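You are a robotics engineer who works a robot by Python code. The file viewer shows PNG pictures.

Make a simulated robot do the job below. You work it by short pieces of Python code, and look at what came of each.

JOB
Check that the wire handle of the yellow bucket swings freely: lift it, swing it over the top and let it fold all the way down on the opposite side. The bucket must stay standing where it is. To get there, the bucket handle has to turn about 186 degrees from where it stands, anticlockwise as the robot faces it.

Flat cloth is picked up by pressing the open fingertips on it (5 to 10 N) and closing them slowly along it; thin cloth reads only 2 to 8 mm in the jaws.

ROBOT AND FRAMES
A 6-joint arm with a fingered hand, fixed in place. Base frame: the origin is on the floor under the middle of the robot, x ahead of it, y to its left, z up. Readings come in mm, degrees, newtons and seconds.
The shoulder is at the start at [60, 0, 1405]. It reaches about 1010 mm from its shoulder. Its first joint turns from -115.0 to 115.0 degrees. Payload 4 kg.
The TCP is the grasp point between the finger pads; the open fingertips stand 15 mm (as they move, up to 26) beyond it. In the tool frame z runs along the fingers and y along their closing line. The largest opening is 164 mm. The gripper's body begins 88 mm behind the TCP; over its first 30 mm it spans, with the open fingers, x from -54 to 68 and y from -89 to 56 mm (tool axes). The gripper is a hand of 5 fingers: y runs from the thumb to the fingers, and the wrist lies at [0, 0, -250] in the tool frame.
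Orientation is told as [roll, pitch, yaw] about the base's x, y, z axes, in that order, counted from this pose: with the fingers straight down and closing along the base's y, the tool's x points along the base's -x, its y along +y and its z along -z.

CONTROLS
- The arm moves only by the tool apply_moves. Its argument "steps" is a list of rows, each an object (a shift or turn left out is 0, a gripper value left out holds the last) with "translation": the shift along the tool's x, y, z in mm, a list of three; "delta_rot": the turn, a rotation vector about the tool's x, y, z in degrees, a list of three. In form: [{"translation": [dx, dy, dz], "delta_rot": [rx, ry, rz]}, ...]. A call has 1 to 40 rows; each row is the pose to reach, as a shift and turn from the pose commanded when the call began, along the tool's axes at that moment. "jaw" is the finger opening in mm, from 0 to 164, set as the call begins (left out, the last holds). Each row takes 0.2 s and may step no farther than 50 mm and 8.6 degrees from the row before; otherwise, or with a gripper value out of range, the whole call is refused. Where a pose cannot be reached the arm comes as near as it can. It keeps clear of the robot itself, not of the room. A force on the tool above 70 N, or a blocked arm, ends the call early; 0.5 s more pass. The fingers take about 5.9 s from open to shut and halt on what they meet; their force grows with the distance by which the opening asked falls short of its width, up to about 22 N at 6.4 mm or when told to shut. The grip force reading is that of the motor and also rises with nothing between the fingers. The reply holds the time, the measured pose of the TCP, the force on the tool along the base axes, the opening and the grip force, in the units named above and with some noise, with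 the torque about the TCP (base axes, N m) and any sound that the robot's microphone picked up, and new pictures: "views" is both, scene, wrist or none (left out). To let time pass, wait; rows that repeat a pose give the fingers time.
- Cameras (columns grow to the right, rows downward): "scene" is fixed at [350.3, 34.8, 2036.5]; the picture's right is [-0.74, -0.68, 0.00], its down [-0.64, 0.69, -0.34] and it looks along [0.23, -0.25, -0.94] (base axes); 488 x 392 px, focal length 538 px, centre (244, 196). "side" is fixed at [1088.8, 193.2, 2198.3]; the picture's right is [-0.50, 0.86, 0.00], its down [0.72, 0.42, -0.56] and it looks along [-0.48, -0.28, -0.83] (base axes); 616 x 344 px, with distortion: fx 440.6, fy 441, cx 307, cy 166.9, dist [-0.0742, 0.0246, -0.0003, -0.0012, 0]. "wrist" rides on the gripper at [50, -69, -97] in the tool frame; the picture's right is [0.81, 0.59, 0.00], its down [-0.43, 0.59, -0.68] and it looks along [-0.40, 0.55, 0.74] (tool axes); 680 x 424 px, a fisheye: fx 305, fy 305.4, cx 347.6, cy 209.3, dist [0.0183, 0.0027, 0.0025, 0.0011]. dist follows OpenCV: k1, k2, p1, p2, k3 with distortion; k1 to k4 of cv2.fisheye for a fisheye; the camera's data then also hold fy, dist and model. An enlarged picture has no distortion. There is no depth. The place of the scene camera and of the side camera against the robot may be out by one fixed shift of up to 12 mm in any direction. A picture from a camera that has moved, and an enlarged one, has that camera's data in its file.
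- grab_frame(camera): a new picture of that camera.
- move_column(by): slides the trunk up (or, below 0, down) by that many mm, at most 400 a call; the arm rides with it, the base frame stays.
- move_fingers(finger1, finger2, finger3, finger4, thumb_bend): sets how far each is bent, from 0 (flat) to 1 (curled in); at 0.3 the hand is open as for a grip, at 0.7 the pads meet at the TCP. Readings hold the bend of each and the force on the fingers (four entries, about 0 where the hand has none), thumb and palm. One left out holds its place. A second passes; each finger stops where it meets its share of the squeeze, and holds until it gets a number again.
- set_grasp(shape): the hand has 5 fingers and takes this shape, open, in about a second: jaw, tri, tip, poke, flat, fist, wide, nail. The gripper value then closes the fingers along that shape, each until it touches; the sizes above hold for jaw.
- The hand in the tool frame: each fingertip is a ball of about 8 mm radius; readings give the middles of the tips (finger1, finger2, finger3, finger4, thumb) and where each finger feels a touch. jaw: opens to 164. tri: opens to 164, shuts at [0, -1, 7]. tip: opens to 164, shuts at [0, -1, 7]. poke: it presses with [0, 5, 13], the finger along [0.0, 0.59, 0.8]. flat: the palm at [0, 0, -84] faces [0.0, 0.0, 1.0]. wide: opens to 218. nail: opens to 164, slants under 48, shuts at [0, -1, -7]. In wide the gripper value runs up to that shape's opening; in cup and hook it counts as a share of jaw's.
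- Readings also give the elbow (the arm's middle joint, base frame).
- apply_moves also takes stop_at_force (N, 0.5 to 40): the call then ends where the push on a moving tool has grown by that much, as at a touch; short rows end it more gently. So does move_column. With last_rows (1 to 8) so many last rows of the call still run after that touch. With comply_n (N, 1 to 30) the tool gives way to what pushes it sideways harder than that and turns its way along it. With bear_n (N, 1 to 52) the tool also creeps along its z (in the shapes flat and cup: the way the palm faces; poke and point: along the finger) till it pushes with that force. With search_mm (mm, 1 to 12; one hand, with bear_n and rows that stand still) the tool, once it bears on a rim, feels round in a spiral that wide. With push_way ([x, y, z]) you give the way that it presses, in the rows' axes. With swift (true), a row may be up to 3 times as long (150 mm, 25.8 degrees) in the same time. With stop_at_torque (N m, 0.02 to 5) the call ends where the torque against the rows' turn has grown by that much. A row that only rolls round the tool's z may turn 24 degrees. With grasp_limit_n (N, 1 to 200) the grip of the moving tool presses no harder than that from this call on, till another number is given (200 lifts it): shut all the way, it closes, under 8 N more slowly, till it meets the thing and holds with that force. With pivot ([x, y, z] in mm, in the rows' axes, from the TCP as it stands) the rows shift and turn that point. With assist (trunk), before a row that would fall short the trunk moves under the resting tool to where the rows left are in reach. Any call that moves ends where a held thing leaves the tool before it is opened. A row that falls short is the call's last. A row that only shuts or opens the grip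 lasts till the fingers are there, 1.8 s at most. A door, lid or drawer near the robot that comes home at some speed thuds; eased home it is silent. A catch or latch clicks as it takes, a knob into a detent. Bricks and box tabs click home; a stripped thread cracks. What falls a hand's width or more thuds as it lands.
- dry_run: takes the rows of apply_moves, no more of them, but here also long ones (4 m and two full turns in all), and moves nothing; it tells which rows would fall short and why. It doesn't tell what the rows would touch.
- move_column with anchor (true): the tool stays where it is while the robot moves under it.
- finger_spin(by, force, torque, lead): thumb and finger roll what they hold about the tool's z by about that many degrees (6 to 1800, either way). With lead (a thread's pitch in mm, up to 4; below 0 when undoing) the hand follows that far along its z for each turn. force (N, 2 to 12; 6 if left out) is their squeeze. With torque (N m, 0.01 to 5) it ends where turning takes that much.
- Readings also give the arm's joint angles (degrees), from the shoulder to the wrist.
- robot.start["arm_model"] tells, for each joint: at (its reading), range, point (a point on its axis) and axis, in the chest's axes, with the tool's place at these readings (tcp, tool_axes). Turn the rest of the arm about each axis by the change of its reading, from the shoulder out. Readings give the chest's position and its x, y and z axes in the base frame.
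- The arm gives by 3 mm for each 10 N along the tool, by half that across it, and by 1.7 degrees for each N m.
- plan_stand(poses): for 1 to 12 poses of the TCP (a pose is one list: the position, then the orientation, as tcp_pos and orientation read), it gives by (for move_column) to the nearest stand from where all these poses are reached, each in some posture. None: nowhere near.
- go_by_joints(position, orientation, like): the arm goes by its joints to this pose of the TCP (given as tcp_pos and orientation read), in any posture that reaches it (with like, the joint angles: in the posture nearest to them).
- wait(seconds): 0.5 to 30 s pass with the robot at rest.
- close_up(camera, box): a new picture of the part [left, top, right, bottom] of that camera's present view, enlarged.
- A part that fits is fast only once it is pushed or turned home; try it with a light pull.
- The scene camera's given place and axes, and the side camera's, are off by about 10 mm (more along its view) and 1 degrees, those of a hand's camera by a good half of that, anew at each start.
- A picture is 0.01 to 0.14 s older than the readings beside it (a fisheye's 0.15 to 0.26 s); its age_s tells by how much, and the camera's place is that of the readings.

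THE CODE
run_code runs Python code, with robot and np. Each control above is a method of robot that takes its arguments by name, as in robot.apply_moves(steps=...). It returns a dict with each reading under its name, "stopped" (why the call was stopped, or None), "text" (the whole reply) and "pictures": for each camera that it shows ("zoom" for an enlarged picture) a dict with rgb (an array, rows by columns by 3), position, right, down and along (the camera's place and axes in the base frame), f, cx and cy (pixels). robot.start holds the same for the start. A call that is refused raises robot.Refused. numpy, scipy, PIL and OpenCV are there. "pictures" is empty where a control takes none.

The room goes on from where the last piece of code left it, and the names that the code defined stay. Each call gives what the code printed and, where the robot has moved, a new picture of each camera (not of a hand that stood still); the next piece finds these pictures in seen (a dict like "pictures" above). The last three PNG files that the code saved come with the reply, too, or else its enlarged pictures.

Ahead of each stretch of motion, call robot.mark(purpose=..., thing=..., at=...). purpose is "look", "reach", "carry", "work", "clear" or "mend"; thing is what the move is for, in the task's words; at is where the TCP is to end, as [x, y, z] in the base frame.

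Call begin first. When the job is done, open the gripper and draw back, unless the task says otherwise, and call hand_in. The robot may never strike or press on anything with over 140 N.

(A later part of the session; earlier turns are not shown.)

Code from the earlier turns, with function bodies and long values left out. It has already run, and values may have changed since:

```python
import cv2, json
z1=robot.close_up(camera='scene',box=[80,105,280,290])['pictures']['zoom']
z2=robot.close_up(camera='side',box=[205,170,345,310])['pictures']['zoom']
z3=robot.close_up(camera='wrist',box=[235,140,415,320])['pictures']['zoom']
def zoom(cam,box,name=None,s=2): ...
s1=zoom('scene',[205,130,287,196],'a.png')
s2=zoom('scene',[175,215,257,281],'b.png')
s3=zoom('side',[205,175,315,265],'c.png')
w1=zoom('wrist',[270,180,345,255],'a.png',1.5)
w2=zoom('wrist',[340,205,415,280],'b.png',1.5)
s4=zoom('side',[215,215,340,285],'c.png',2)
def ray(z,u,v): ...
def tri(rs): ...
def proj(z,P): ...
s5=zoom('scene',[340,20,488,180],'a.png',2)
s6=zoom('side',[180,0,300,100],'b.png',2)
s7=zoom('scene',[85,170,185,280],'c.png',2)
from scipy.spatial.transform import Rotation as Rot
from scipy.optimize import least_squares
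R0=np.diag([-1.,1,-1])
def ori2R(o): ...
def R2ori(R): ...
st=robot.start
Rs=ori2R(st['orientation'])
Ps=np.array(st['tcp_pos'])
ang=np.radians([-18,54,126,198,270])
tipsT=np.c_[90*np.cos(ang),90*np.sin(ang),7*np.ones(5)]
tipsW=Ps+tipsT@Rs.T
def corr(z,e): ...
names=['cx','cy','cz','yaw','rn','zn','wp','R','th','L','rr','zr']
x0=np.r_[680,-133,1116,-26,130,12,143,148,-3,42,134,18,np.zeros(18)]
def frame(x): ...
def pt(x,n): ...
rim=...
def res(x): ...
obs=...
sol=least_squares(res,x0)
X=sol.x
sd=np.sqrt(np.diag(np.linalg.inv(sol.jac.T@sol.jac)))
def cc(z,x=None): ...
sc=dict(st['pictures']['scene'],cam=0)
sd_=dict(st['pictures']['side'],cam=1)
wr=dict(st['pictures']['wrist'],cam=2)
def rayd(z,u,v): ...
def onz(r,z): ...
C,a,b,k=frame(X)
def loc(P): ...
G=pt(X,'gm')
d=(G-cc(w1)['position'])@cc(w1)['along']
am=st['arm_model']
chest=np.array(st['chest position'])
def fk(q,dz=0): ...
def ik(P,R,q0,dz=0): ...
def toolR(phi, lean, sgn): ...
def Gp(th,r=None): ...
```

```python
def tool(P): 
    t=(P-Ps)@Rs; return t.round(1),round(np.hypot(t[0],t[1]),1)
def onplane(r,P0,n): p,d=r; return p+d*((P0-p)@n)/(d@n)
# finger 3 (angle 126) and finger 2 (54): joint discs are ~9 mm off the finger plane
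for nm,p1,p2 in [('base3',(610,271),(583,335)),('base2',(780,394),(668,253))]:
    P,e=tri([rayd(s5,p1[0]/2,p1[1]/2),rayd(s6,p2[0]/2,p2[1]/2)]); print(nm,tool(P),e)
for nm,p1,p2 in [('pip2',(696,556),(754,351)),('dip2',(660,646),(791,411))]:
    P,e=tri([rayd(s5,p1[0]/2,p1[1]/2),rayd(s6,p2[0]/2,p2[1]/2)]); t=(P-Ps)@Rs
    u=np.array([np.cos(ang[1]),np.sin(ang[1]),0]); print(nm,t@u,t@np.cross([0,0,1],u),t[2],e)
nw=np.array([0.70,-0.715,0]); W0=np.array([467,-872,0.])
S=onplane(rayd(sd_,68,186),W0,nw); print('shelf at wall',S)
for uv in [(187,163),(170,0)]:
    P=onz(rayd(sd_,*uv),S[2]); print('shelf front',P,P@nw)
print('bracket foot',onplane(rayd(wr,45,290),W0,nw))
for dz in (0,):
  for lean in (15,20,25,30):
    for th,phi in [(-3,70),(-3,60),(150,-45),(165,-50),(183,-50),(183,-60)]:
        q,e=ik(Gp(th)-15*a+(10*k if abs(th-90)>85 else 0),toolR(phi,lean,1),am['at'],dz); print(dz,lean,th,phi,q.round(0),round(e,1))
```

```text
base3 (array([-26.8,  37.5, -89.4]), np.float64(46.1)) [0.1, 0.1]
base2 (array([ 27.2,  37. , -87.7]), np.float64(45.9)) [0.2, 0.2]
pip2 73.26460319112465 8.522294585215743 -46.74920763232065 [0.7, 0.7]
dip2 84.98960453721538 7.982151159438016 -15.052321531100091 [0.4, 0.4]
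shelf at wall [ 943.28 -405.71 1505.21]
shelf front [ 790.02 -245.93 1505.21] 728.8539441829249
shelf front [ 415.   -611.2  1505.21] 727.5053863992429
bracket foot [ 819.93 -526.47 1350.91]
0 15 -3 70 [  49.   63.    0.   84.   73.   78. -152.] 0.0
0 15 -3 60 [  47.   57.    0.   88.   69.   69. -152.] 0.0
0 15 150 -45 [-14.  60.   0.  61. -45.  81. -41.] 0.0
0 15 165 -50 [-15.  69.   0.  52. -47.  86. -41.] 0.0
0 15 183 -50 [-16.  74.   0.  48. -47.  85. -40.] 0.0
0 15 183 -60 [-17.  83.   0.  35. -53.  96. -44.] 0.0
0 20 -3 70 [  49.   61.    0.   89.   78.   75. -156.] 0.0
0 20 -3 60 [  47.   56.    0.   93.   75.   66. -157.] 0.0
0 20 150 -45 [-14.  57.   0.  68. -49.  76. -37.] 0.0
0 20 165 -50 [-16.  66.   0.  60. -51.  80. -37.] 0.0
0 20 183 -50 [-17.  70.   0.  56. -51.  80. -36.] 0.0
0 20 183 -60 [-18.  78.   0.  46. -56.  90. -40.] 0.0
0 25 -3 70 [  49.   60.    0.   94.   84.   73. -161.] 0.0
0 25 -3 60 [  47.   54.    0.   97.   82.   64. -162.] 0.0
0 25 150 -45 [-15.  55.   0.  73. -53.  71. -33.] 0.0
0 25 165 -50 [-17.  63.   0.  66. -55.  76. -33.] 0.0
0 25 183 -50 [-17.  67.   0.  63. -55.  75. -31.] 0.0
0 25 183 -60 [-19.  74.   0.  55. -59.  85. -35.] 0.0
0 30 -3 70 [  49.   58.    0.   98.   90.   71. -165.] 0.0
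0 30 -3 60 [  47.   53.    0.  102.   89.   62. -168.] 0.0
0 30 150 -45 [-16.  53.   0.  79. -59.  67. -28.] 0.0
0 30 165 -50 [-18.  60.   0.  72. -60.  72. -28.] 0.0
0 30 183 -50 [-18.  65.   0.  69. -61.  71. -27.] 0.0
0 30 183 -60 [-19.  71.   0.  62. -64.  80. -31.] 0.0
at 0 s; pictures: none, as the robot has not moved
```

```python
def finger(i,r,n=8):
    Lc=102.3+np.clip((r-8)/82,0,1)*2.4; al=np.arcsin((r-46)/Lc); f=1+0.3*np.clip((90-r)/82,0,1)
    an=al+np.radians([8.6,-4.6,-12.1])*f; L=[49.5,33.8,22.6]
    p=[np.array([46,-88.])]
    for l,t in zip(L,an): p.append(p[-1]+l*np.array([np.sin(t),np.cos(t)]))
    tip=np.array([r,-88+Lc*np.cos(al)]); p=np.array(p); p+=np.outer([0,.47,.79,1],tip-p[-1])
    q=np.vstack([np.linspace(p[j],p[j+1],n*2) for j in range(3)])
    return np.c_[q[:,0]*np.cos(ang[i]),q[:,0]*np.sin(ang[i]),q[:,1]]
def hand(P,R,op):
    r=(op+16)/2
    return [P+finger(i,119 if i in(0,3) else r)@R.T for i in range(5)]
def L_(P): return (P-C)@np.c_[a,b,k]
def dbucket(p):
    rho=np.hypot(p[:,0],p[:,1]); az=np.degrees(np.arctan2(p[:,0],p[:,1]))
    ro=138.5+8.5*np.exp(-(az/15)**2)
    d1=np.hypot(np.maximum(np.maximum(rho-ro,126-rho),0),np.maximum(np.maximum(p[:,2]-20,-25-p[:,2]),0))
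    d2=np.where(p[:,2]<0,np.abs(rho-(128+p[:,2]*0.1)),1e3)
    return np.minimum(d1,d2)-8.3
def dhandle(p,th,which=None):
    t=np.radians(th); u=-p[:,1]*np.cos(t)+p[:,2]*np.sin(t); w=p[:,1]*np.sin(t)+p[:,2]*np.cos(t)
    dg=np.sqrt((u-X[7])**2+w**2+np.maximum(np.abs(p[:,0])-36,0)**2)-(10.4-np.minimum(np.abs(p[:,0]),40)*.035)
    dw=np.where(u>0,np.hypot(np.hypot(u,p[:,0])-145,w)-2,1e3)
    return {None:np.minimum(dg,dw),'g':dg,'w':dw}[which]-8.3
LEAN=22; AX=-8
def ss(x): x=np.clip(x,0,1); return x*x*(3-2*x)
def phi_of(th): return 66-114*ss((th-5)/(165-5))
def pose_thumb(th,op,rad,off):
    R=toolR(phi_of(th),LEAN,1); tp=finger(4,(op+16)/2)[-1]
    return Gp(th-off,rad)+AX*a-R@tp,R
def pose_fing(th,op,rad,off):
    R=toolR(phi_of(th),LEAN,1); r=(op+16)/2; tp=finger(1,r)[-1]
    return Gp(th+off,rad)+(AX-0.588*r*np.cos(np.radians(LEAN)))*a-R@tp,R
def pose_cage(th,op,depth=20):
    R=toolR(phi_of(th),LEAN,1); tz=finger(4,(op+16)/2)[-1][2]
    return Gp(th)+(AX-depth*np.sin(np.radians(LEAN)))*a-R@np.array([0,-3,tz-depth]),R
def swing(th):
    op=np.interp(th,[20,62,128,172],[66,18,18,70])
    if th<90:
        P1,R=pose_thumb(th,op,150,6.7);w=ss((th-18)/47)
    else:
        P1,R=pose_fing(th,op,153,5.8);w=ss((163-th)/45)
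    P2,_=pose_cage(th,op); return P1*(1-w)+P2*w,R,op
def report(P,R,op,th):
    H=[L_(h) for h in hand(P,R,op)]
    ths=np.arange(th-35,th+35,.5)
    lo=[t for t in ths if dhandle(H[4],t).min()<0]; hi=[t for t in ths if min(dhandle(H[1],t).min(),dhandle(H[2],t).min())<0]
    lo=max(lo) if lo else np.nan; hi=min(hi) if hi else np.nan
    act=lo if th<90 else hi
    q,e=ik(P,R,am['at'])
    print(f'th {th:5.0f} op {op:3.0f} free {lo:6.1f}..{hi:6.1f} bucket',np.array([dbucket(h).min() for h in H]).round(0),'idle-wire',np.array([dhandle(H[i],act).min() for i in(0,3)]).round(0),L_(P).round(0),q.round(0))
for th in [-6,-3,5,12,20,28,36,45,55,65,78,89,100,115,125,135,145,152,158,164,170,176,183,186]:
    report(*swing(th),th)
```

```text
th    -6 op  66 free   -6.0..  11.5 bucket [34.  9. 10. 78.  3.] idle-wire [32. 65.] [ -14. -142.   10.] [  48.   57.    0.   93.   79.   70. -158.]
th    -3 op  66 free   -3.0..  14.0 bucket [33. 14. 18. 79.  1.] idle-wire [32. 66.] [ -14. -144.   18.] [  48.   56.    0.   93.   79.   71. -157.]
th     5 op  66 free    5.0..  20.5 bucket [35. 33. 39. 81.  3.] idle-wire [30. 68.] [ -14. -146.   39.] [  49.   54.    0.   94.   78.   71. -156.]
th    12 op  66 free   12.0..  28.0 bucket [34. 50. 57. 84.  3.] idle-wire [29. 70.] [ -14. -145.   57.] [  48.   51.    0.   96.   78.   71. -154.]
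th    20 op  66 free   20.0..  36.0 bucket [33. 70. 76. 89.  8.] idle-wire [29. 71.] [ -14. -140.   77.] [  48.   47.    0.   98.   77.   69. -153.]
th    28 op  57 free   27.5..  40.0 bucket [35. 79. 85. 93. 23.] idle-wire [29. 71.] [ -14. -132.   90.] [  46.   44.    0.  100.   76.   65. -151.]
th    36 op  48 free   34.5..  44.0 bucket [36. 87. 92. 96. 38.] idle-wire [27. 68.] [ -13. -119.   99.] [  44.   40.    0.  102.   74.   61. -150.]
th    45 op  37 free   42.5..  49.0 bucket [ 37.  97. 101. 100.  54.] idle-wire [24. 63.] [ -13. -100.  108.] [  40.   35.    0.  104.   71.   54. -147.]
th    55 op  26 free   52.5..  57.0 bucket [ 42. 109. 113. 110.  75.] idle-wire [21. 57.] [-12. -77. 116.] [  35.   31.    0.  106.   66.   45. -141.]
th    65 op  18 free   63.0..  66.5 bucket [ 51. 124. 129. 125.  97.] idle-wire [20. 55.] [-12. -54. 124.] [  29.   27.    0.  107.   55.   36. -130.]
th    78 op  18 free   76.0..  79.5 bucket [ 65. 141. 153. 147. 123.] idle-wire [20. 55.] [-12. -25. 133.] [  20.   24.    0.  106.   28.   29. -103.]
th    89 op  18 free   87.0..  90.5 bucket [ 74. 137. 148. 161. 143.] idle-wire [21. 55.] [-12.   1. 135.] [ 12.  25.   0. 103.  -1.  30. -75.]
th   100 op  18 free   98.0.. 101.5 bucket [ 79. 120. 128. 167. 147.] idle-wire [27. 59.] [-12.  27. 133.] [  5.  28.   0.  99. -23.  37. -54.]
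th   115 op  18 free  113.0.. 116.5 bucket [ 78.  92.  98. 159. 121.] idle-wire [26. 59.] [-12.  60. 121.] [ -4.  35.   0.  91. -39.  50. -41.]
th   125 op  18 free  123.5.. 126.0 bucket [ 74.  73.  78. 148. 102.] idle-wire [25. 60.] [-12.  82. 110.] [ -8.  41.   0.  85. -44.  59. -37.]
th   135 op  26 free  133.5.. 135.5 bucket [ 72.  53.  60. 139.  89.] idle-wire [27. 66.] [-12. 104. 102.] [-12.  48.   0.  78. -47.  67. -36.]
th   145 op  38 free  140.5.. 146.0 bucket [ 68.  37.  46. 132.  79.] idle-wire [34. 77.] [-13. 125.  93.] [-14.  53.   0.  71. -49.  73. -37.]
th   152 op  46 free  144.0.. 152.5 bucket [ 64.  25.  35. 126.  73.] idle-wire [38. 83.] [-13. 136.  85.] [-16.  57.   0.  67. -50.  77. -37.]
th   158 op  53 free  146.5.. 158.5 bucket [ 57.  14.  26. 119.  67.] idle-wire [40. 87.] [-13. 143.  77.] [-16.  59.   0.  64. -51.  78. -37.]
th   164 op  61 free  149.5.. 164.0 bucket [ 47.   4.  17. 109.  58.] idle-wire [38. 88.] [-14. 146.  65.] [-17.  61.   0.  63. -51.  79. -37.]
th   170 op  68 free  151.5.. 170.0 bucket [36.  4. 13. 98. 48.] idle-wire [35. 89.] [-14. 147.  52.] [-17.  63.   0.  62. -51.  78. -36.]
th   176 op  70 free  154.5.. 176.0 bucket [23.  5. 13. 84. 35.] idle-wire [30. 88.] [-14. 147.  37.] [-17.  64.   0.  62. -51.  78. -35.]
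th   183 op  70 free  159.0.. 183.0 bucket [12.  3. 12. 68. 20.] idle-wire [22. 86.] [-14. 145.  18.] [-17.  66.   0.  61. -52.  77. -34.]
th   186 op  70 free  160.5.. 186.0 bucket [10.  3. 10. 61. 16.] idle-wire [19. 85.] [-14. 144.  10.] [-16.  67.   0.  61. -52.  76. -34.]
at 0 s; pictures: none, as the robot has not moved
```

```python
cmdP=Ps.copy(); cmdR=R0.copy()
def rows(poses):
    return [dict(translation=((P-cmdP)@cmdR).tolist(),delta_rot=Rot.from_matrix(cmdR.T@R).as_rotvec(degrees=True).tolist()) for P,R in poses]
def go(poses,**kw):
    global cmdP,cmdR
    r=robot.apply_moves(steps=rows(poses),**kw)
    cmdP,cmdR=poses[-1][0].copy(),poses[-1][1].copy()
    print(r['text']); print('err',np.array(r['tcp_pos'])-cmdP,Rot.from_matrix(ori2R(r['orientation'])@cmdR.T).as_rotvec(degrees=True))
    return r
Pg,Rg,_=swing(-6.5)
Ppre=Pg-50*b-10*a+4*k
ctrl=[cmdP,cmdP+np.array([25,15,-90]),Ppre-55*b-15*a+25*k,Ppre]
def bez(c,s): return (1-s)**3*c[0]+3*s*(1-s)**2*c[1]+3*s*s*(1-s)*c[2]+s**3*c[3]
rv=Rot.from_matrix(Rg@cmdR.T).as_rotvec()
N=18
app=[(bez(ctrl,ss(i/N)),Rot.from_rotvec(rv*ss(i/N)).as_matrix()@cmdR) for i in range(1,N+1)]
q=am['at']
for P,R in app:
    q,e=ik(P,R,q); W=P-250*R[:,2]; print(P.round(0),W.round(0),round(W@nw),q.round(0))
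print(robot.dry_run(steps=rows(app))['text'])
```

```text
[ 414. -432. 1366.] [ 413. -435. 1616.] 600 [  51.   22.    0.   88.    1.   70. -141.]
[ 417. -431. 1360.] [ 411. -440. 1609.] 603 [  51.   23.    0.   88.    2.   70. -141.]
[ 420. -429. 1349.] [ 409. -448. 1598.] 607 [  52.   24.    0.   88.    5.   70. -141.]
[ 426. -425. 1334.] [ 407. -457. 1581.] 611 [  53.   26.    0.   88.    9.   70. -142.]
[ 435. -419. 1316.] [ 404. -466. 1560.] 616 [  54.   28.    0.   88.   13.   70. -142.]
[ 445. -411. 1296.] [ 403. -475. 1534.] 621 [  54.   30.    0.   88.   18.   69. -143.]
[ 458. -402. 1274.] [ 402. -482. 1504.] 626 [  55.   33.    0.   88.   23.   69. -143.]
[ 473. -390. 1252.] [ 401. -487. 1471.] 629 [  55.   36.    0.   89.   29.   68. -144.]
[ 489. -378. 1230.] [ 401. -489. 1436.] 630 [  55.   39.    0.   89.   36.   68. -146.]
[ 505. -365. 1209.] [ 402. -488. 1400.] 630 [  55.   43.    0.   89.   42.   68. -147.]
[ 520. -352. 1190.] [ 402. -486. 1365.] 629 [  55.   46.    0.   89.   49.   68. -149.]
[ 534. -340. 1175.] [ 402. -481. 1333.] 625 [  55.   49.    0.   89.   55.   68. -151.]
[ 547. -329. 1162.] [ 402. -475. 1304.] 621 [  54.   52.    0.   90.   60.   69. -152.]
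[ 556. -319. 1152.] [ 401. -469. 1279.] 616 [  54.   54.    0.   90.   65.   70. -154.]
[ 564. -312. 1146.] [ 400. -463. 1259.] 611 [  54.   56.    0.   90.   69.   71. -155.]
[ 569. -306. 1142.] [ 399. -458. 1245.] 607 [  53.   57.    0.   90.   72.   72. -156.]
[ 572. -303. 1140.] [ 398. -454. 1236.] 604 [  53.   58.    0.   90.   74.   73. -156.]
[ 573. -302. 1139.] [ 398. -453. 1233.] 602 [  53.   58.    0.   90.   75.   73. -156.]
every row is in reach
fingertips at the last pose, as now bent (base frame): [[513.0, -248.0, 1099.0], [553.0, -233.0, 1196.0], [626.0, -308.0, 1212.0], [631.0, -367.0, 1125.0], [561.0, -330.0, 1055.0]]
at 0 s; pictures: scene, wrist, side
```

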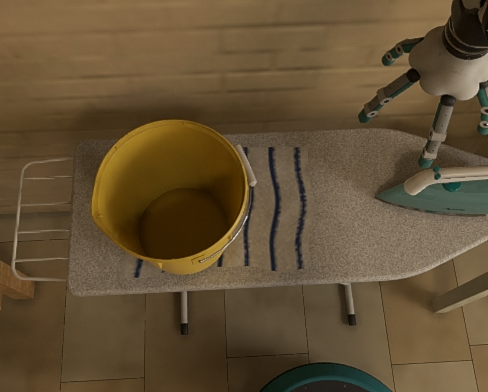

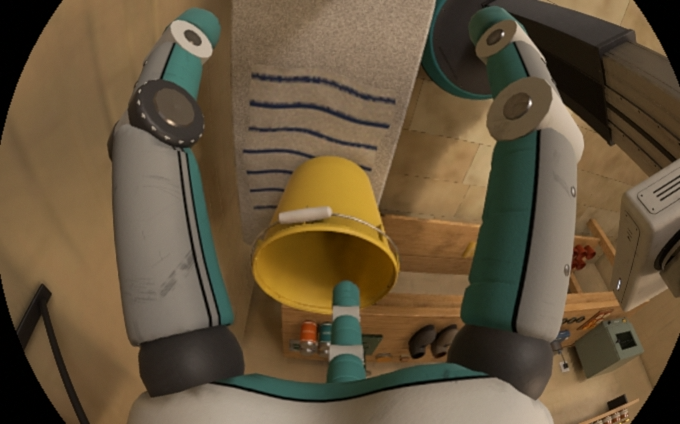

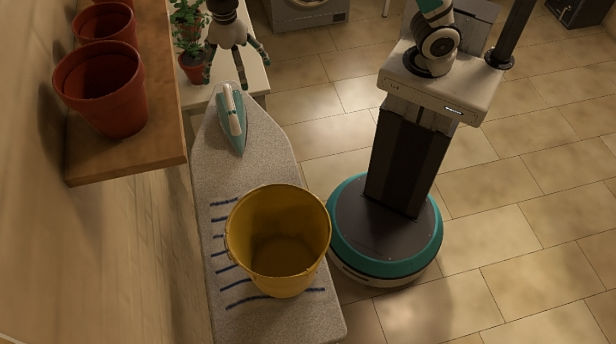

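```python
robot.mark(purpose='reach',thing='wire handle of the yellow bucket',at=Pg.round(0).tolist())
r=robot.set_grasp(shape='tri'); print(r['fingertips'],r['bend'])
r1=go(app,jaw=66)
print([finger(i,41)[-1] for i in (1,2,4)])
```

```text
[[110.9, -35.8, -8.5], [53.4, 72.4, 6.6], [-52.5, 73.0, 7.7], [-110.9, -35.5, -9.3], [0.5, -90.5, 7.6]] [0.0, 0.3, 0.3, 0.0, 0.21]
time: 5.5
tcp_pos: [571.5, -301.6, 1139.7]
orientation: [67.4, -8.6, -45.8]
contact_force: [0.1, -1.1, 1.1]
wrist_torque: [0.03, 0.0, 0.03]
finger_gap: 65.8
grip_force: 0.1
shape: tri
bend: [0.0, 0.54, 0.54, 0.0, 0.54]
finger forces: [0.1, 0.0, 0.0, 0.0, 0.1, 0.1]
fingertips: [[113.1, -36.3, -11.4], [24.2, 33.2, 5.6], [-24.1, 32.8, 6.1], [-112.5, -36.6, -11.2], [-0.1, -41.6, 7.0]]
joint angles: [53.4, 57.5, 0.0, 91.1, 74.5, 73.2, -156.4]
elbow: [250.5, -256.8, 1562.1]
joints allow a turn about the tool's z of: [320.0, -10.0]
trunk travel left (down, up): [-933.0, 57.0]
chest position: [1.7, -1.8, 1404.2]
chest axes: [[1.0, 0.0, -0.0012], [0.0, 1.0, 0.001], [0.0012, -0.001, 1.0]]
err [-1.59  0.27  0.74] [ 0.    0.23 -0.21]
[array([24.1 , 33.17, 15.14]), array([-24.1 ,  33.17,  15.14]), array([ -0.  , -41.  ,  15.14])]
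at 6 s; pictures: scene, wrist, side
```

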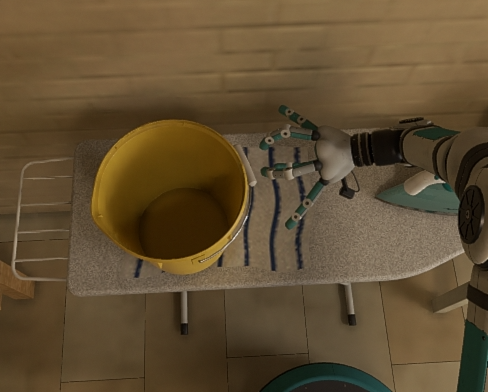

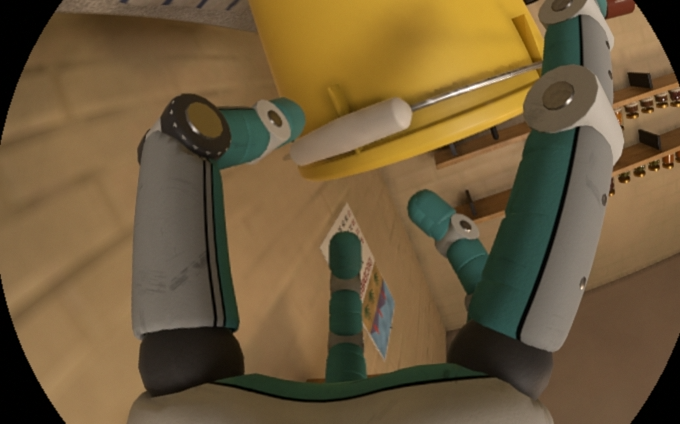

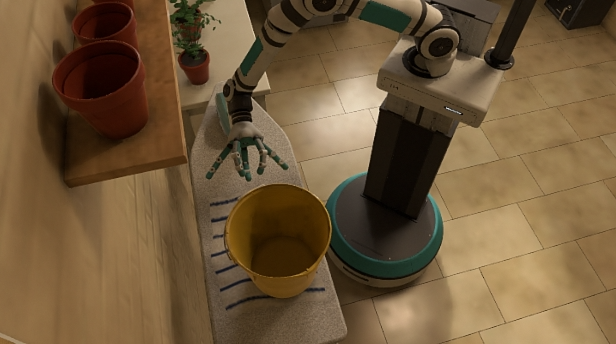

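```python
w3=zoom('wrist',[265,75,475,285],'a.png',1.5); w3['cam']=2
s8=zoom('scene',[225,95,345,235],'b.png',2.5); s8['cam']=0
s9=zoom('side',[195,135,305,205],'c.png',2); s9['cam']=1
P1=np.array(r1['tcp_pos']);R1=ori2R(r1['orientation'])
tips1=P1+np.array(r1['fingertips'])@R1.T
for z,s in((w3,1.5),(s8,2.5),(s9,2)):
    print((proj(cc(z),np.vstack([tips1,pt(X,'gn'),pt(X,'gf')]))*s).round())
```

```text
wrist (680, 680, 3) 884.4 261.4 441.6
scene (392, 488, 3) 1507.8 129.2 282.8
side (346, 616, 3) 2172.4 590.1 157.8
[[1966. -916.]
 [ 732.  664.]
 [ 370.  829.]
 [-649.  924.]
 [  77.  251.]
 [ 615.  219.]
 [ 160.  413.]]
[[633. 909.]
 [471. 536.]
 [461. 355.]
 [590. 105.]
 [553. 509.]
 [379. 616.]
 [264. 363.]]
[[969. 325.]
 [715. 363.]
 [544. 385.]
 [212. 414.]
 [604. 432.]
 [754. 513.]
 [509. 650.]]
at 6 s; pictures: a.png, b.png, c.png
```

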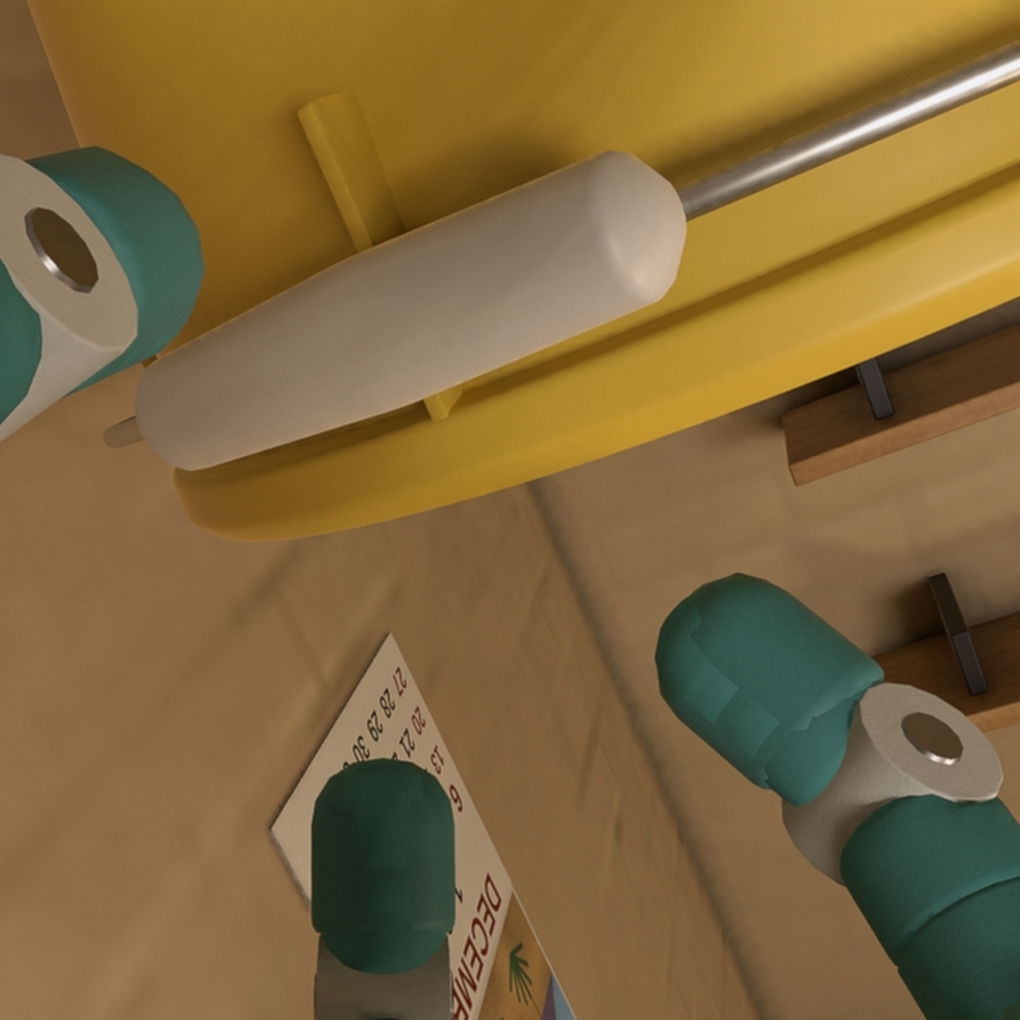

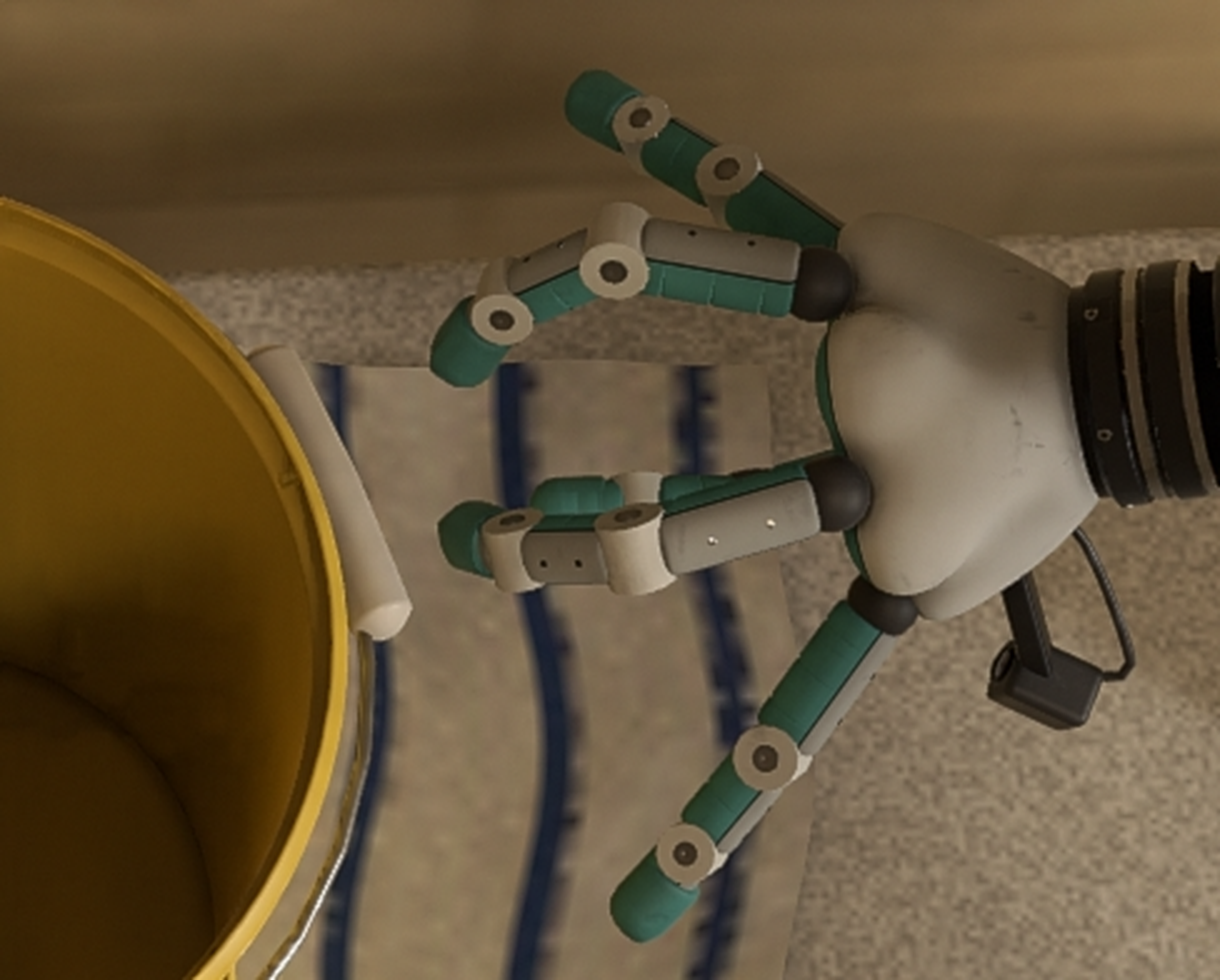

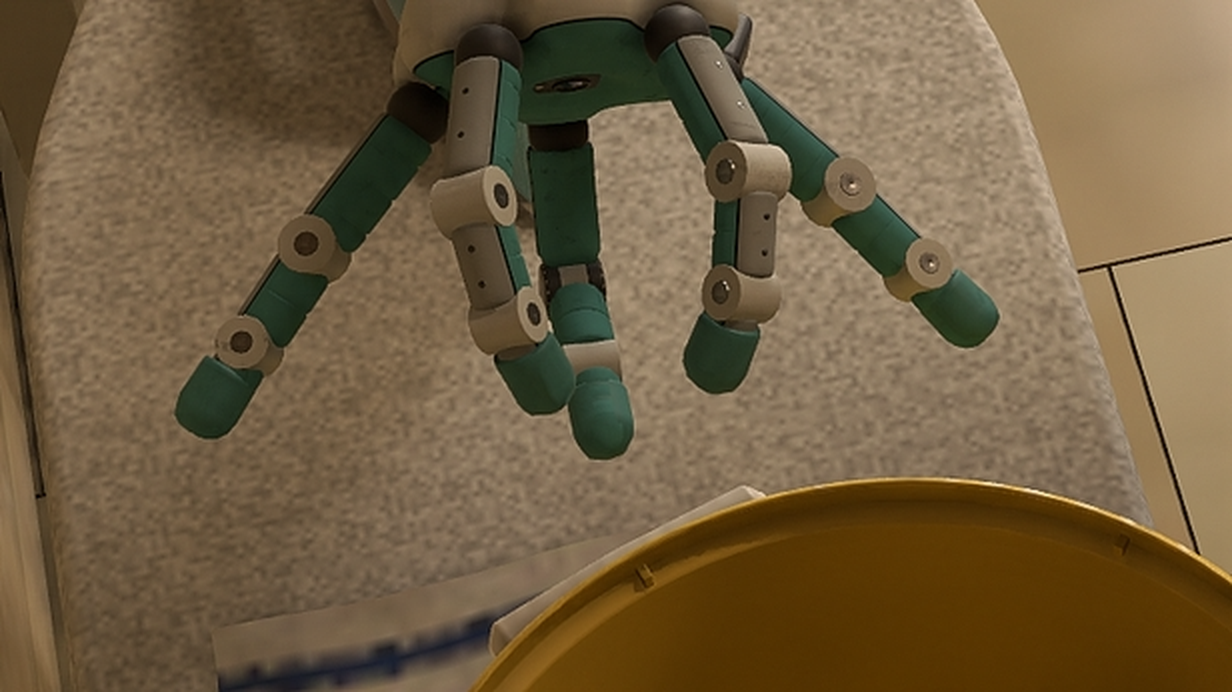

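```python
rr_=[118.5,41,41,118.5,41]; zz_=[-11.3,6.3,6.3,-11.3,6.5]
t1=P1+np.c_[rr_*np.cos(ang),rr_*np.sin(ang),zz_]@R1.T
obs+=[(w3,'gn',628/1.5,228/1.5,4),(w3,'gf',178/1.5,413/1.5,5),(w3,t1[1],737/1.5,655/1.5,5),(w3,t1[2],383/1.5,834/1.5,5),(w3,t1[4],95/1.5,256/1.5,7),
(s8,t1[0],643/2.5,908/2.5,1.5),(s8,t1[1],472/2.5,536/2.5,1.5),(s8,t1[2],463/2.5,354/2.5,1.5),(s8,t1[3],596/2.5,102/2.5,1.5),
(s9,t1[0],967/2,317/2,1.5),(s9,t1[1],716/2,360/2,1.5),(s9,t1[2],542/2,383/2,1.5),(s9,t1[3],208/2,407/2,1.5),(s9,t1[4],602/2,428/2,1.5)]
sol=least_squares(res,X); X=sol.x
sd=np.sqrt(np.diag(np.linalg.inv(sol.jac.T@sol.jac)))
print([(n,round(float(v),1),round(float(s),1)) for n,v,s in zip(names,X,sd)])
print(X[12:].reshape(3,6).round(2)); print(np.abs(sol.fun).max(),pt(X,'gm'))
C,a,b,k=frame(X)
print('spout',loc(onz(rayd(s7,178/2,315/2),C[2]+17)),'rim out',loc(onz(rayd(s1,447/2,385/2),C[2]+14)))
u=np.array([np.cos(ang[2]),np.sin(ang[2]),0])
for nm,p1,p2 in [('pip3',(613,271),(501,196)),('dip3',(502,320),(534,314))]:
    P,e=tri([rayd(s8,p1[0]/2.5,p1[1]/2.5),rayd(s9,p2[0]/2,p2[1]/2)]); t=(P-P1)@R1; print(nm,t@u,t[2],e)
from functools import lru_cache
@lru_cache(None)
def chain(r):
    L=np.array([49.5,33.8,22.6])
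    def pts(v):
        an=v[0]-np.array([0,1,1.7])*v[1]
        return np.vstack([[0,0],np.cumsum(L[:,None]*np.c_[np.sin(an),np.cos(an)],0)])+[46,-88]
    if r>100: return pts([np.arctan2(72.5,76.7),0])
    return pts(least_squares(lambda v:pts(v)[-1]-[r,6.4],[.3,.5]).x)
print(chain(41.),chain(17.))
def finger(i,r,n=8):
    p=chain(round(float(r),1)); q=np.vstack([np.linspace(p[j],p[j+1],n*2) for j in range(3)])
    return np.c_[q[:,0]*np.cos(ang[i]),q[:,0]*np.sin(ang[i]),q[:,1]]
for th in [-6,-3,5,12,20,28,36,45,55,65,78,89,100,115,125,135,145,152,158,164,170,176,183,186]:
    report(*swing(th),th)
```

```text
[('cx', 677.9, 0.6), ('cy', -137.0, 0.6), ('cz', 1126.8, 1.2), ('yaw', -25.4, 0.2), ('rn', 134.2, 0.4), ('zn', 8.5, 1.0), ('wp', 145.3, 0.5), ('R', 144.6, 0.6), ('th', -3.1, 0.5), ('L', 40.1, 0.4), ('rr', 134.0, 0.6), ('zr', 18.2, 1.3)]
[[ -0.19  -1.72 -17.24   0.07   0.51   0.43]
 [ -0.14  -3.78  13.27  -0.17  -0.16  -0.11]
 [  0.92   0.38  -2.76  -0.31   0.26  -0.15]]
1.7237996301019909 [ 616.11 -267.5  1118.83]
spout [  4.8  146.61  17.  ] rim out [  -3.93 -139.97   14.  ]
pip3 65.76234788165706 -41.958695201905044 [0.2, 0.2]
dip3 55.76935032885572 -9.542213622034899 [0.2, 0.2]
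[[ 46.   -88.  ]
 [ 65.69 -42.58]
 [ 56.49 -10.06]
 [ 41.     6.4 ]] [[ 46.   -88.  ]
 [ 49.36 -38.61]
 [ 33.98  -8.51]
 [ 17.     6.4 ]]
th    -6 op  66 free   -6.0..  12.5 bucket [26.  9. 10. 70.  3.] idle-wire [26. 55.] [ -10. -135.    7.] [  47.   58.    0.   93.   80.   70. -158.]
th    -3 op  66 free   -3.0..  14.5 bucket [25. 14. 18. 71.  1.] idle-wire [25. 56.] [ -10. -137.   15.] [  47.   57.    0.   93.   80.   70. -157.]
th     5 op  66 free    5.0..  20.5 bucket [25. 33. 39. 74.  3.] idle-wire [24. 58.] [ -10. -139.   35.] [  48.   54.    0.   94.   79.   70. -156.]
th    12 op  66 free   12.0..  28.0 bucket [25. 50. 57. 76.  3.] idle-wire [22. 60.] [ -10. -138.   54.] [  47.   51.    0.   96.   79.   70. -154.]
th    20 op  66 free   20.0..  36.0 bucket [23. 70. 76. 81.  8.] idle-wire [20. 61.] [ -10. -133.   74.] [  47.   48.    0.   98.   78.   68. -153.]
th    28 op  57 free   27.5..  40.0 bucket [25. 79. 85. 85. 22.] idle-wire [21. 61.] [ -10. -125.   86.] [  45.   44.    0.  100.   76.   65. -151.]
th    36 op  48 free   34.5..  44.0 bucket [27. 87. 92. 89. 34.] idle-wire [21. 58.] [ -10. -113.   95.] [  43.   40.    0.  102.   75.   60. -150.]
th    45 op  37 free   42.5..  49.0 bucket [ 30.  97. 101.  94.  49.] idle-wire [19. 53.] [-10. -96. 104.] [  39.   36.    0.  104.   72.   53. -147.]
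th    55 op  26 free   51.5..  57.0 bucket [ 37. 109. 114. 104.  68.] idle-wire [16. 47.] [-10. -74. 113.] [  34.   31.    0.  106.   66.   45. -141.]
th    65 op  18 free   61.5..  67.0 bucket [ 47. 124. 129. 121.  91.] idle-wire [15. 45.] [-10. -52. 122.] [  28.   27.    0.  107.   55.   36. -130.]
th    78 op  18 free   74.5..  80.0 bucket [ 61. 142. 153. 142. 118.] idle-wire [16. 45.] [-10. -24. 130.] [  20.   24.    0.  106.   28.   29. -103.]
th    89 op  18 free   85.5..  91.0 bucket [ 69. 133. 149. 156. 140.] idle-wire [16. 45.] [-10.   2. 132.] [ 12.  25.   0. 103.  -2.  30. -74.]
th   100 op  18 free   96.5.. 102.0 bucket [ 74. 116. 128. 162. 147.] idle-wire [25. 50.] [-10.  27. 130.] [  5.  28.   0.  98. -23.  37. -54.]
th   115 op  18 free  111.5.. 117.0 bucket [ 74.  87.  98. 154. 121.] idle-wire [25. 50.] [-10.  59. 118.] [ -4.  36.   0.  90. -39.  50. -41.]
th   125 op  18 free  122.5.. 126.5 bucket [ 70.  68.  78. 143. 102.] idle-wire [24. 51.] [-10.  80. 108.] [  -8.   42.    0.   84.  136.  -59. -217.]
th   135 op  26 free  133.5.. 135.5 bucket [ 67.  51.  60. 134.  89.] idle-wire [23. 57.] [-10. 102.  98.] [-11.  48.   0.  77. -47.  67. -36.]
th   145 op  38 free  140.5.. 146.0 bucket [ 62.  36.  46. 125.  79.] idle-wire [29. 67.] [-10. 121.  89.] [-14.  54.   0.  71. -49.  73. -37.]
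th   152 op  46 free  144.0.. 152.5 bucket [ 57.  25.  35. 119.  73.] idle-wire [31. 73.] [-10. 131.  81.] [-15.  57.   0.  67. -50.  76. -37.]
th   158 op  53 free  147.0.. 158.0 bucket [ 49.  14.  26. 112.  66.] idle-wire [32. 76.] [-10. 138.  72.] [-16.  60.   0.  64. -51.  78. -37.]
th   164 op  61 free  149.5.. 164.0 bucket [ 39.   4.  17. 102.  58.] idle-wire [30. 78.] [-10. 141.  60.] [-16.  62.   0.  63. -51.  78. -37.]
th   170 op  68 free  151.0.. 170.0 bucket [26.  4. 13. 90. 48.] idle-wire [27. 79.] [-10. 141.  46.] [-16.  63.   0.  62. -51.  78. -36.]
th   176 op  70 free  151.0.. 176.0 bucket [13.  5. 13. 76. 35.] idle-wire [21. 78.] [-10. 141.  31.] [-16.  65.   0.  61. -52.  77. -35.]
th   183 op  70 free  153.5.. 183.0 bucket [ 3.  3. 12. 60. 20.] idle-wire [13. 77.] [-10. 139.  13.] [-16.  67.   0.  61. -52.  76. -34.]
th   186 op  70 free  155.0.. 186.0 bucket [ 2.  3. 10. 53. 16.] idle-wire [10. 76.] [-10. 138.   5.] [-16.  67.   0.  61. -52.  76. -34.]
at 6 s; pictures: none, as the robot has not moved
```

```python
def swing(th):
    op=np.interp(th,[20,62,128,172],[66,18,18,70])
    if th<90:
        P1,R=pose_thumb(th,op,151.5,6.6);w=ss((th-18)/47)
    else:
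        P1,R=pose_fing(th,op,153,5.8);w=ss((163-th)/45)
    P2,_=pose_cage(th,op); return P1*(1-w)+P2*w,R,op
Pg,Rg,_=swing(-4.5)
ctrl=[cmdP,cmdP+25*b+6*a-8*k,Pg-8*b-12*k,Pg]
path=[(bez(ctrl,s),Rg) for s in (.06,.2,.38,.56,.73,.88,1)]+[swing(t)[:2] for t in (-2.7,-0.5,2,5,8.5,12,15.5,18.5,20)]
for P,R in path:
    H=[L_(h) for h in hand(P,R,66)]
    print(H[4][-1].round(1),np.array([dbucket(h).min() for h in H]).round(0),dhandle(H[4],-3.1).min().round(1))
```

```text
[ -20.7 -200.6  -29.1] [ 73.  25.  38. 117.  55.] 42.2
[ -18.  -190.4  -32.1] [ 64.  14.  27. 108.  45.] 34.0
[ -14.7 -178.1  -34.9] [53.  3. 16. 98. 33.] 25.0
[ -11.7 -167.   -36.1] [44. -0.  9. 88. 23.] 18.0
[  -9.5 -158.3  -35.4] [36.  1.  8. 81. 14.] 12.5
[  -8.3 -152.2  -32.8] [30.  6. 10. 75.  8.] 7.7
[  -8.  -148.7  -29.2] [26. 11. 14. 72.  3.] 3.4
[  -8.  -149.5  -24.5] [26. 14. 19. 73.  3.] -1.0
[  -8.  -150.3  -18.7] [26. 19. 24. 74.  4.] -6.0
[  -8.  -151.   -12.2] [26. 25. 31. 74.  4.] -10.5
[  -8.  -151.4   -4.2] [27. 33. 39. 75.  5.] -10.5
[  -8.  -151.4    5. ] [27. 42. 48. 76.  5.] -3.8
[  -8.  -150.8   14.3] [26. 51. 57. 78.  4.] 4.5
[  -8.  -149.7   23.4] [25. 59. 66. 79.  4.] 12.8
[  -8.  -148.2   31.2] [25. 67. 73. 81.  7.] 19.8
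[  -8.  -147.3   35. ] [25. 70. 77. 82.  9.] 23.2
at 6 s; pictures: none, as the robot has not moved
```

```python
def swing(th):
    op=np.interp(th,[20,64,128,172],[74,18,18,70])
    if th<90:
        P1,R=pose_thumb(th,op,151.5,6.6);w=ss((th-18)/47)
    else:
        P1,R=pose_fing(th,op,153,5.8);w=ss((163-th)/45)
    P2,_=pose_cage(th,op); return P1*(1-w)+P2*w,R,op
Pg,Rg,_=swing(-4.5)
ctrl=[cmdP,cmdP+25*b+6*a+0*k,Pg-6*b-5*k,Pg]
path=[(bez(ctrl,s),Rg) for s in (.06,.2,.37,.55,.75,1)]+[swing(t)[:2] for t in (-2.7,-0.5,2,5,8.5,12,15.5,18.5,20)]
mn=[]
for P,R in path:
    H=[L_(h) for h in hand(P,R,74)]; d=np.array([dbucket(h).min() for h in H]); mn.append(d)
    print(H[4][-1].round(1),d.round(0),dhandle(H[4],-3.1).min().round(1))
mn=np.min(mn,0)
assert mn[1]>7 and mn[4]>2.5
robot.mark(purpose='work',thing='wire handle of the yellow bucket',at=path[-1][0].round(0).tolist())
r2=go(path,jaw=74)
s10=zoom('scene',[80,105,300,290],'a.png',2); s10['cam']=0
```

```text
[ -20.7 -202.2  -31.4] [ 73.  25.  40. 117.  57.] 44.5
[ -18.  -191.7  -31.6] [ 63.  17.  31. 108.  46.] 34.9
[ -14.9 -179.3  -32. ] [52. 11. 23. 97. 34.] 24.3
[ -11.8 -167.5  -32.1] [41. 10. 19. 87. 22.] 15.2
[  -9.3 -156.8  -31.6] [31. 12. 18. 78. 11.] 8.4
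[  -8.  -148.7  -29.2] [24. 17. 21. 71.  3.] 3.4
[  -8.  -149.5  -24.5] [24. 21. 26. 71.  3.] -1.0
[  -8.  -150.3  -18.7] [25. 26. 31. 72.  4.] -6.0
[  -8.  -151.   -12.2] [25. 32. 38. 73.  4.] -10.5
[  -8.  -151.4   -4.2] [25. 39. 46. 74.  5.] -10.5
[  -8.  -151.4    5. ] [25. 48. 55. 75.  5.] -3.8
[  -8.  -150.8   14.3] [25. 57. 64. 77.  4.] 4.6
[  -8.  -149.7   23.4] [24. 66. 73. 79.  4.] 13.0
[  -8.  -148.2   31.2] [24. 73. 80. 82.  7.] 20.1
[  -8.  -147.3   34.9] [24. 77. 84. 83.  9.] 23.5
time: 8.9
tcp_pos: [609.2, -251.6, 1205.3]
orientation: [65.0, -9.3, -45.1]
contact_force: [-0.1, -0.1, -0.2]
wrist_torque: [0.03, 0.02, 0.03]
finger_gap: 73.8
grip_force: 0.0
shape: tri
bend: [0.0, 0.52, 0.52, 0.0, 0.52]
finger forces: [0.1, 0.0, 0.0, 0.0, 0.6, 0.0]
fingertips: [[113.1, -36.3, -11.4], [25.7, 35.8, 5.8], [-25.6, 35.6, 5.7], [-112.5, -36.6, -11.2], [-0.1, -44.5, 5.8]]
touch: [-, -, -, -, [1.4, -36.3, 9.3]]
joint angles: [46.6, 46.5, 0.0, 98.4, 77.4, 68.5, -152.3]
elbow: [256.4, -205.0, 1619.1]
joints allow a turn about the tool's z of: [320.0, -20.0]
trunk travel left (down, up): [-933.0, 57.0]
chest position: [1.6, -2.0, 1405.4]
chest axes: [[1.0, 0.0, -0.0014], [0.0, 1.0, 0.0008], [0.0014, -0.0008, 1.0]]
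err [-2.67  0.56  0.76] [0.38 0.22 0.1 ]
scene (392, 488, 3) 1141.0 358.4 192.8
at 9 s; pictures: scene, wrist, side, a.png
```

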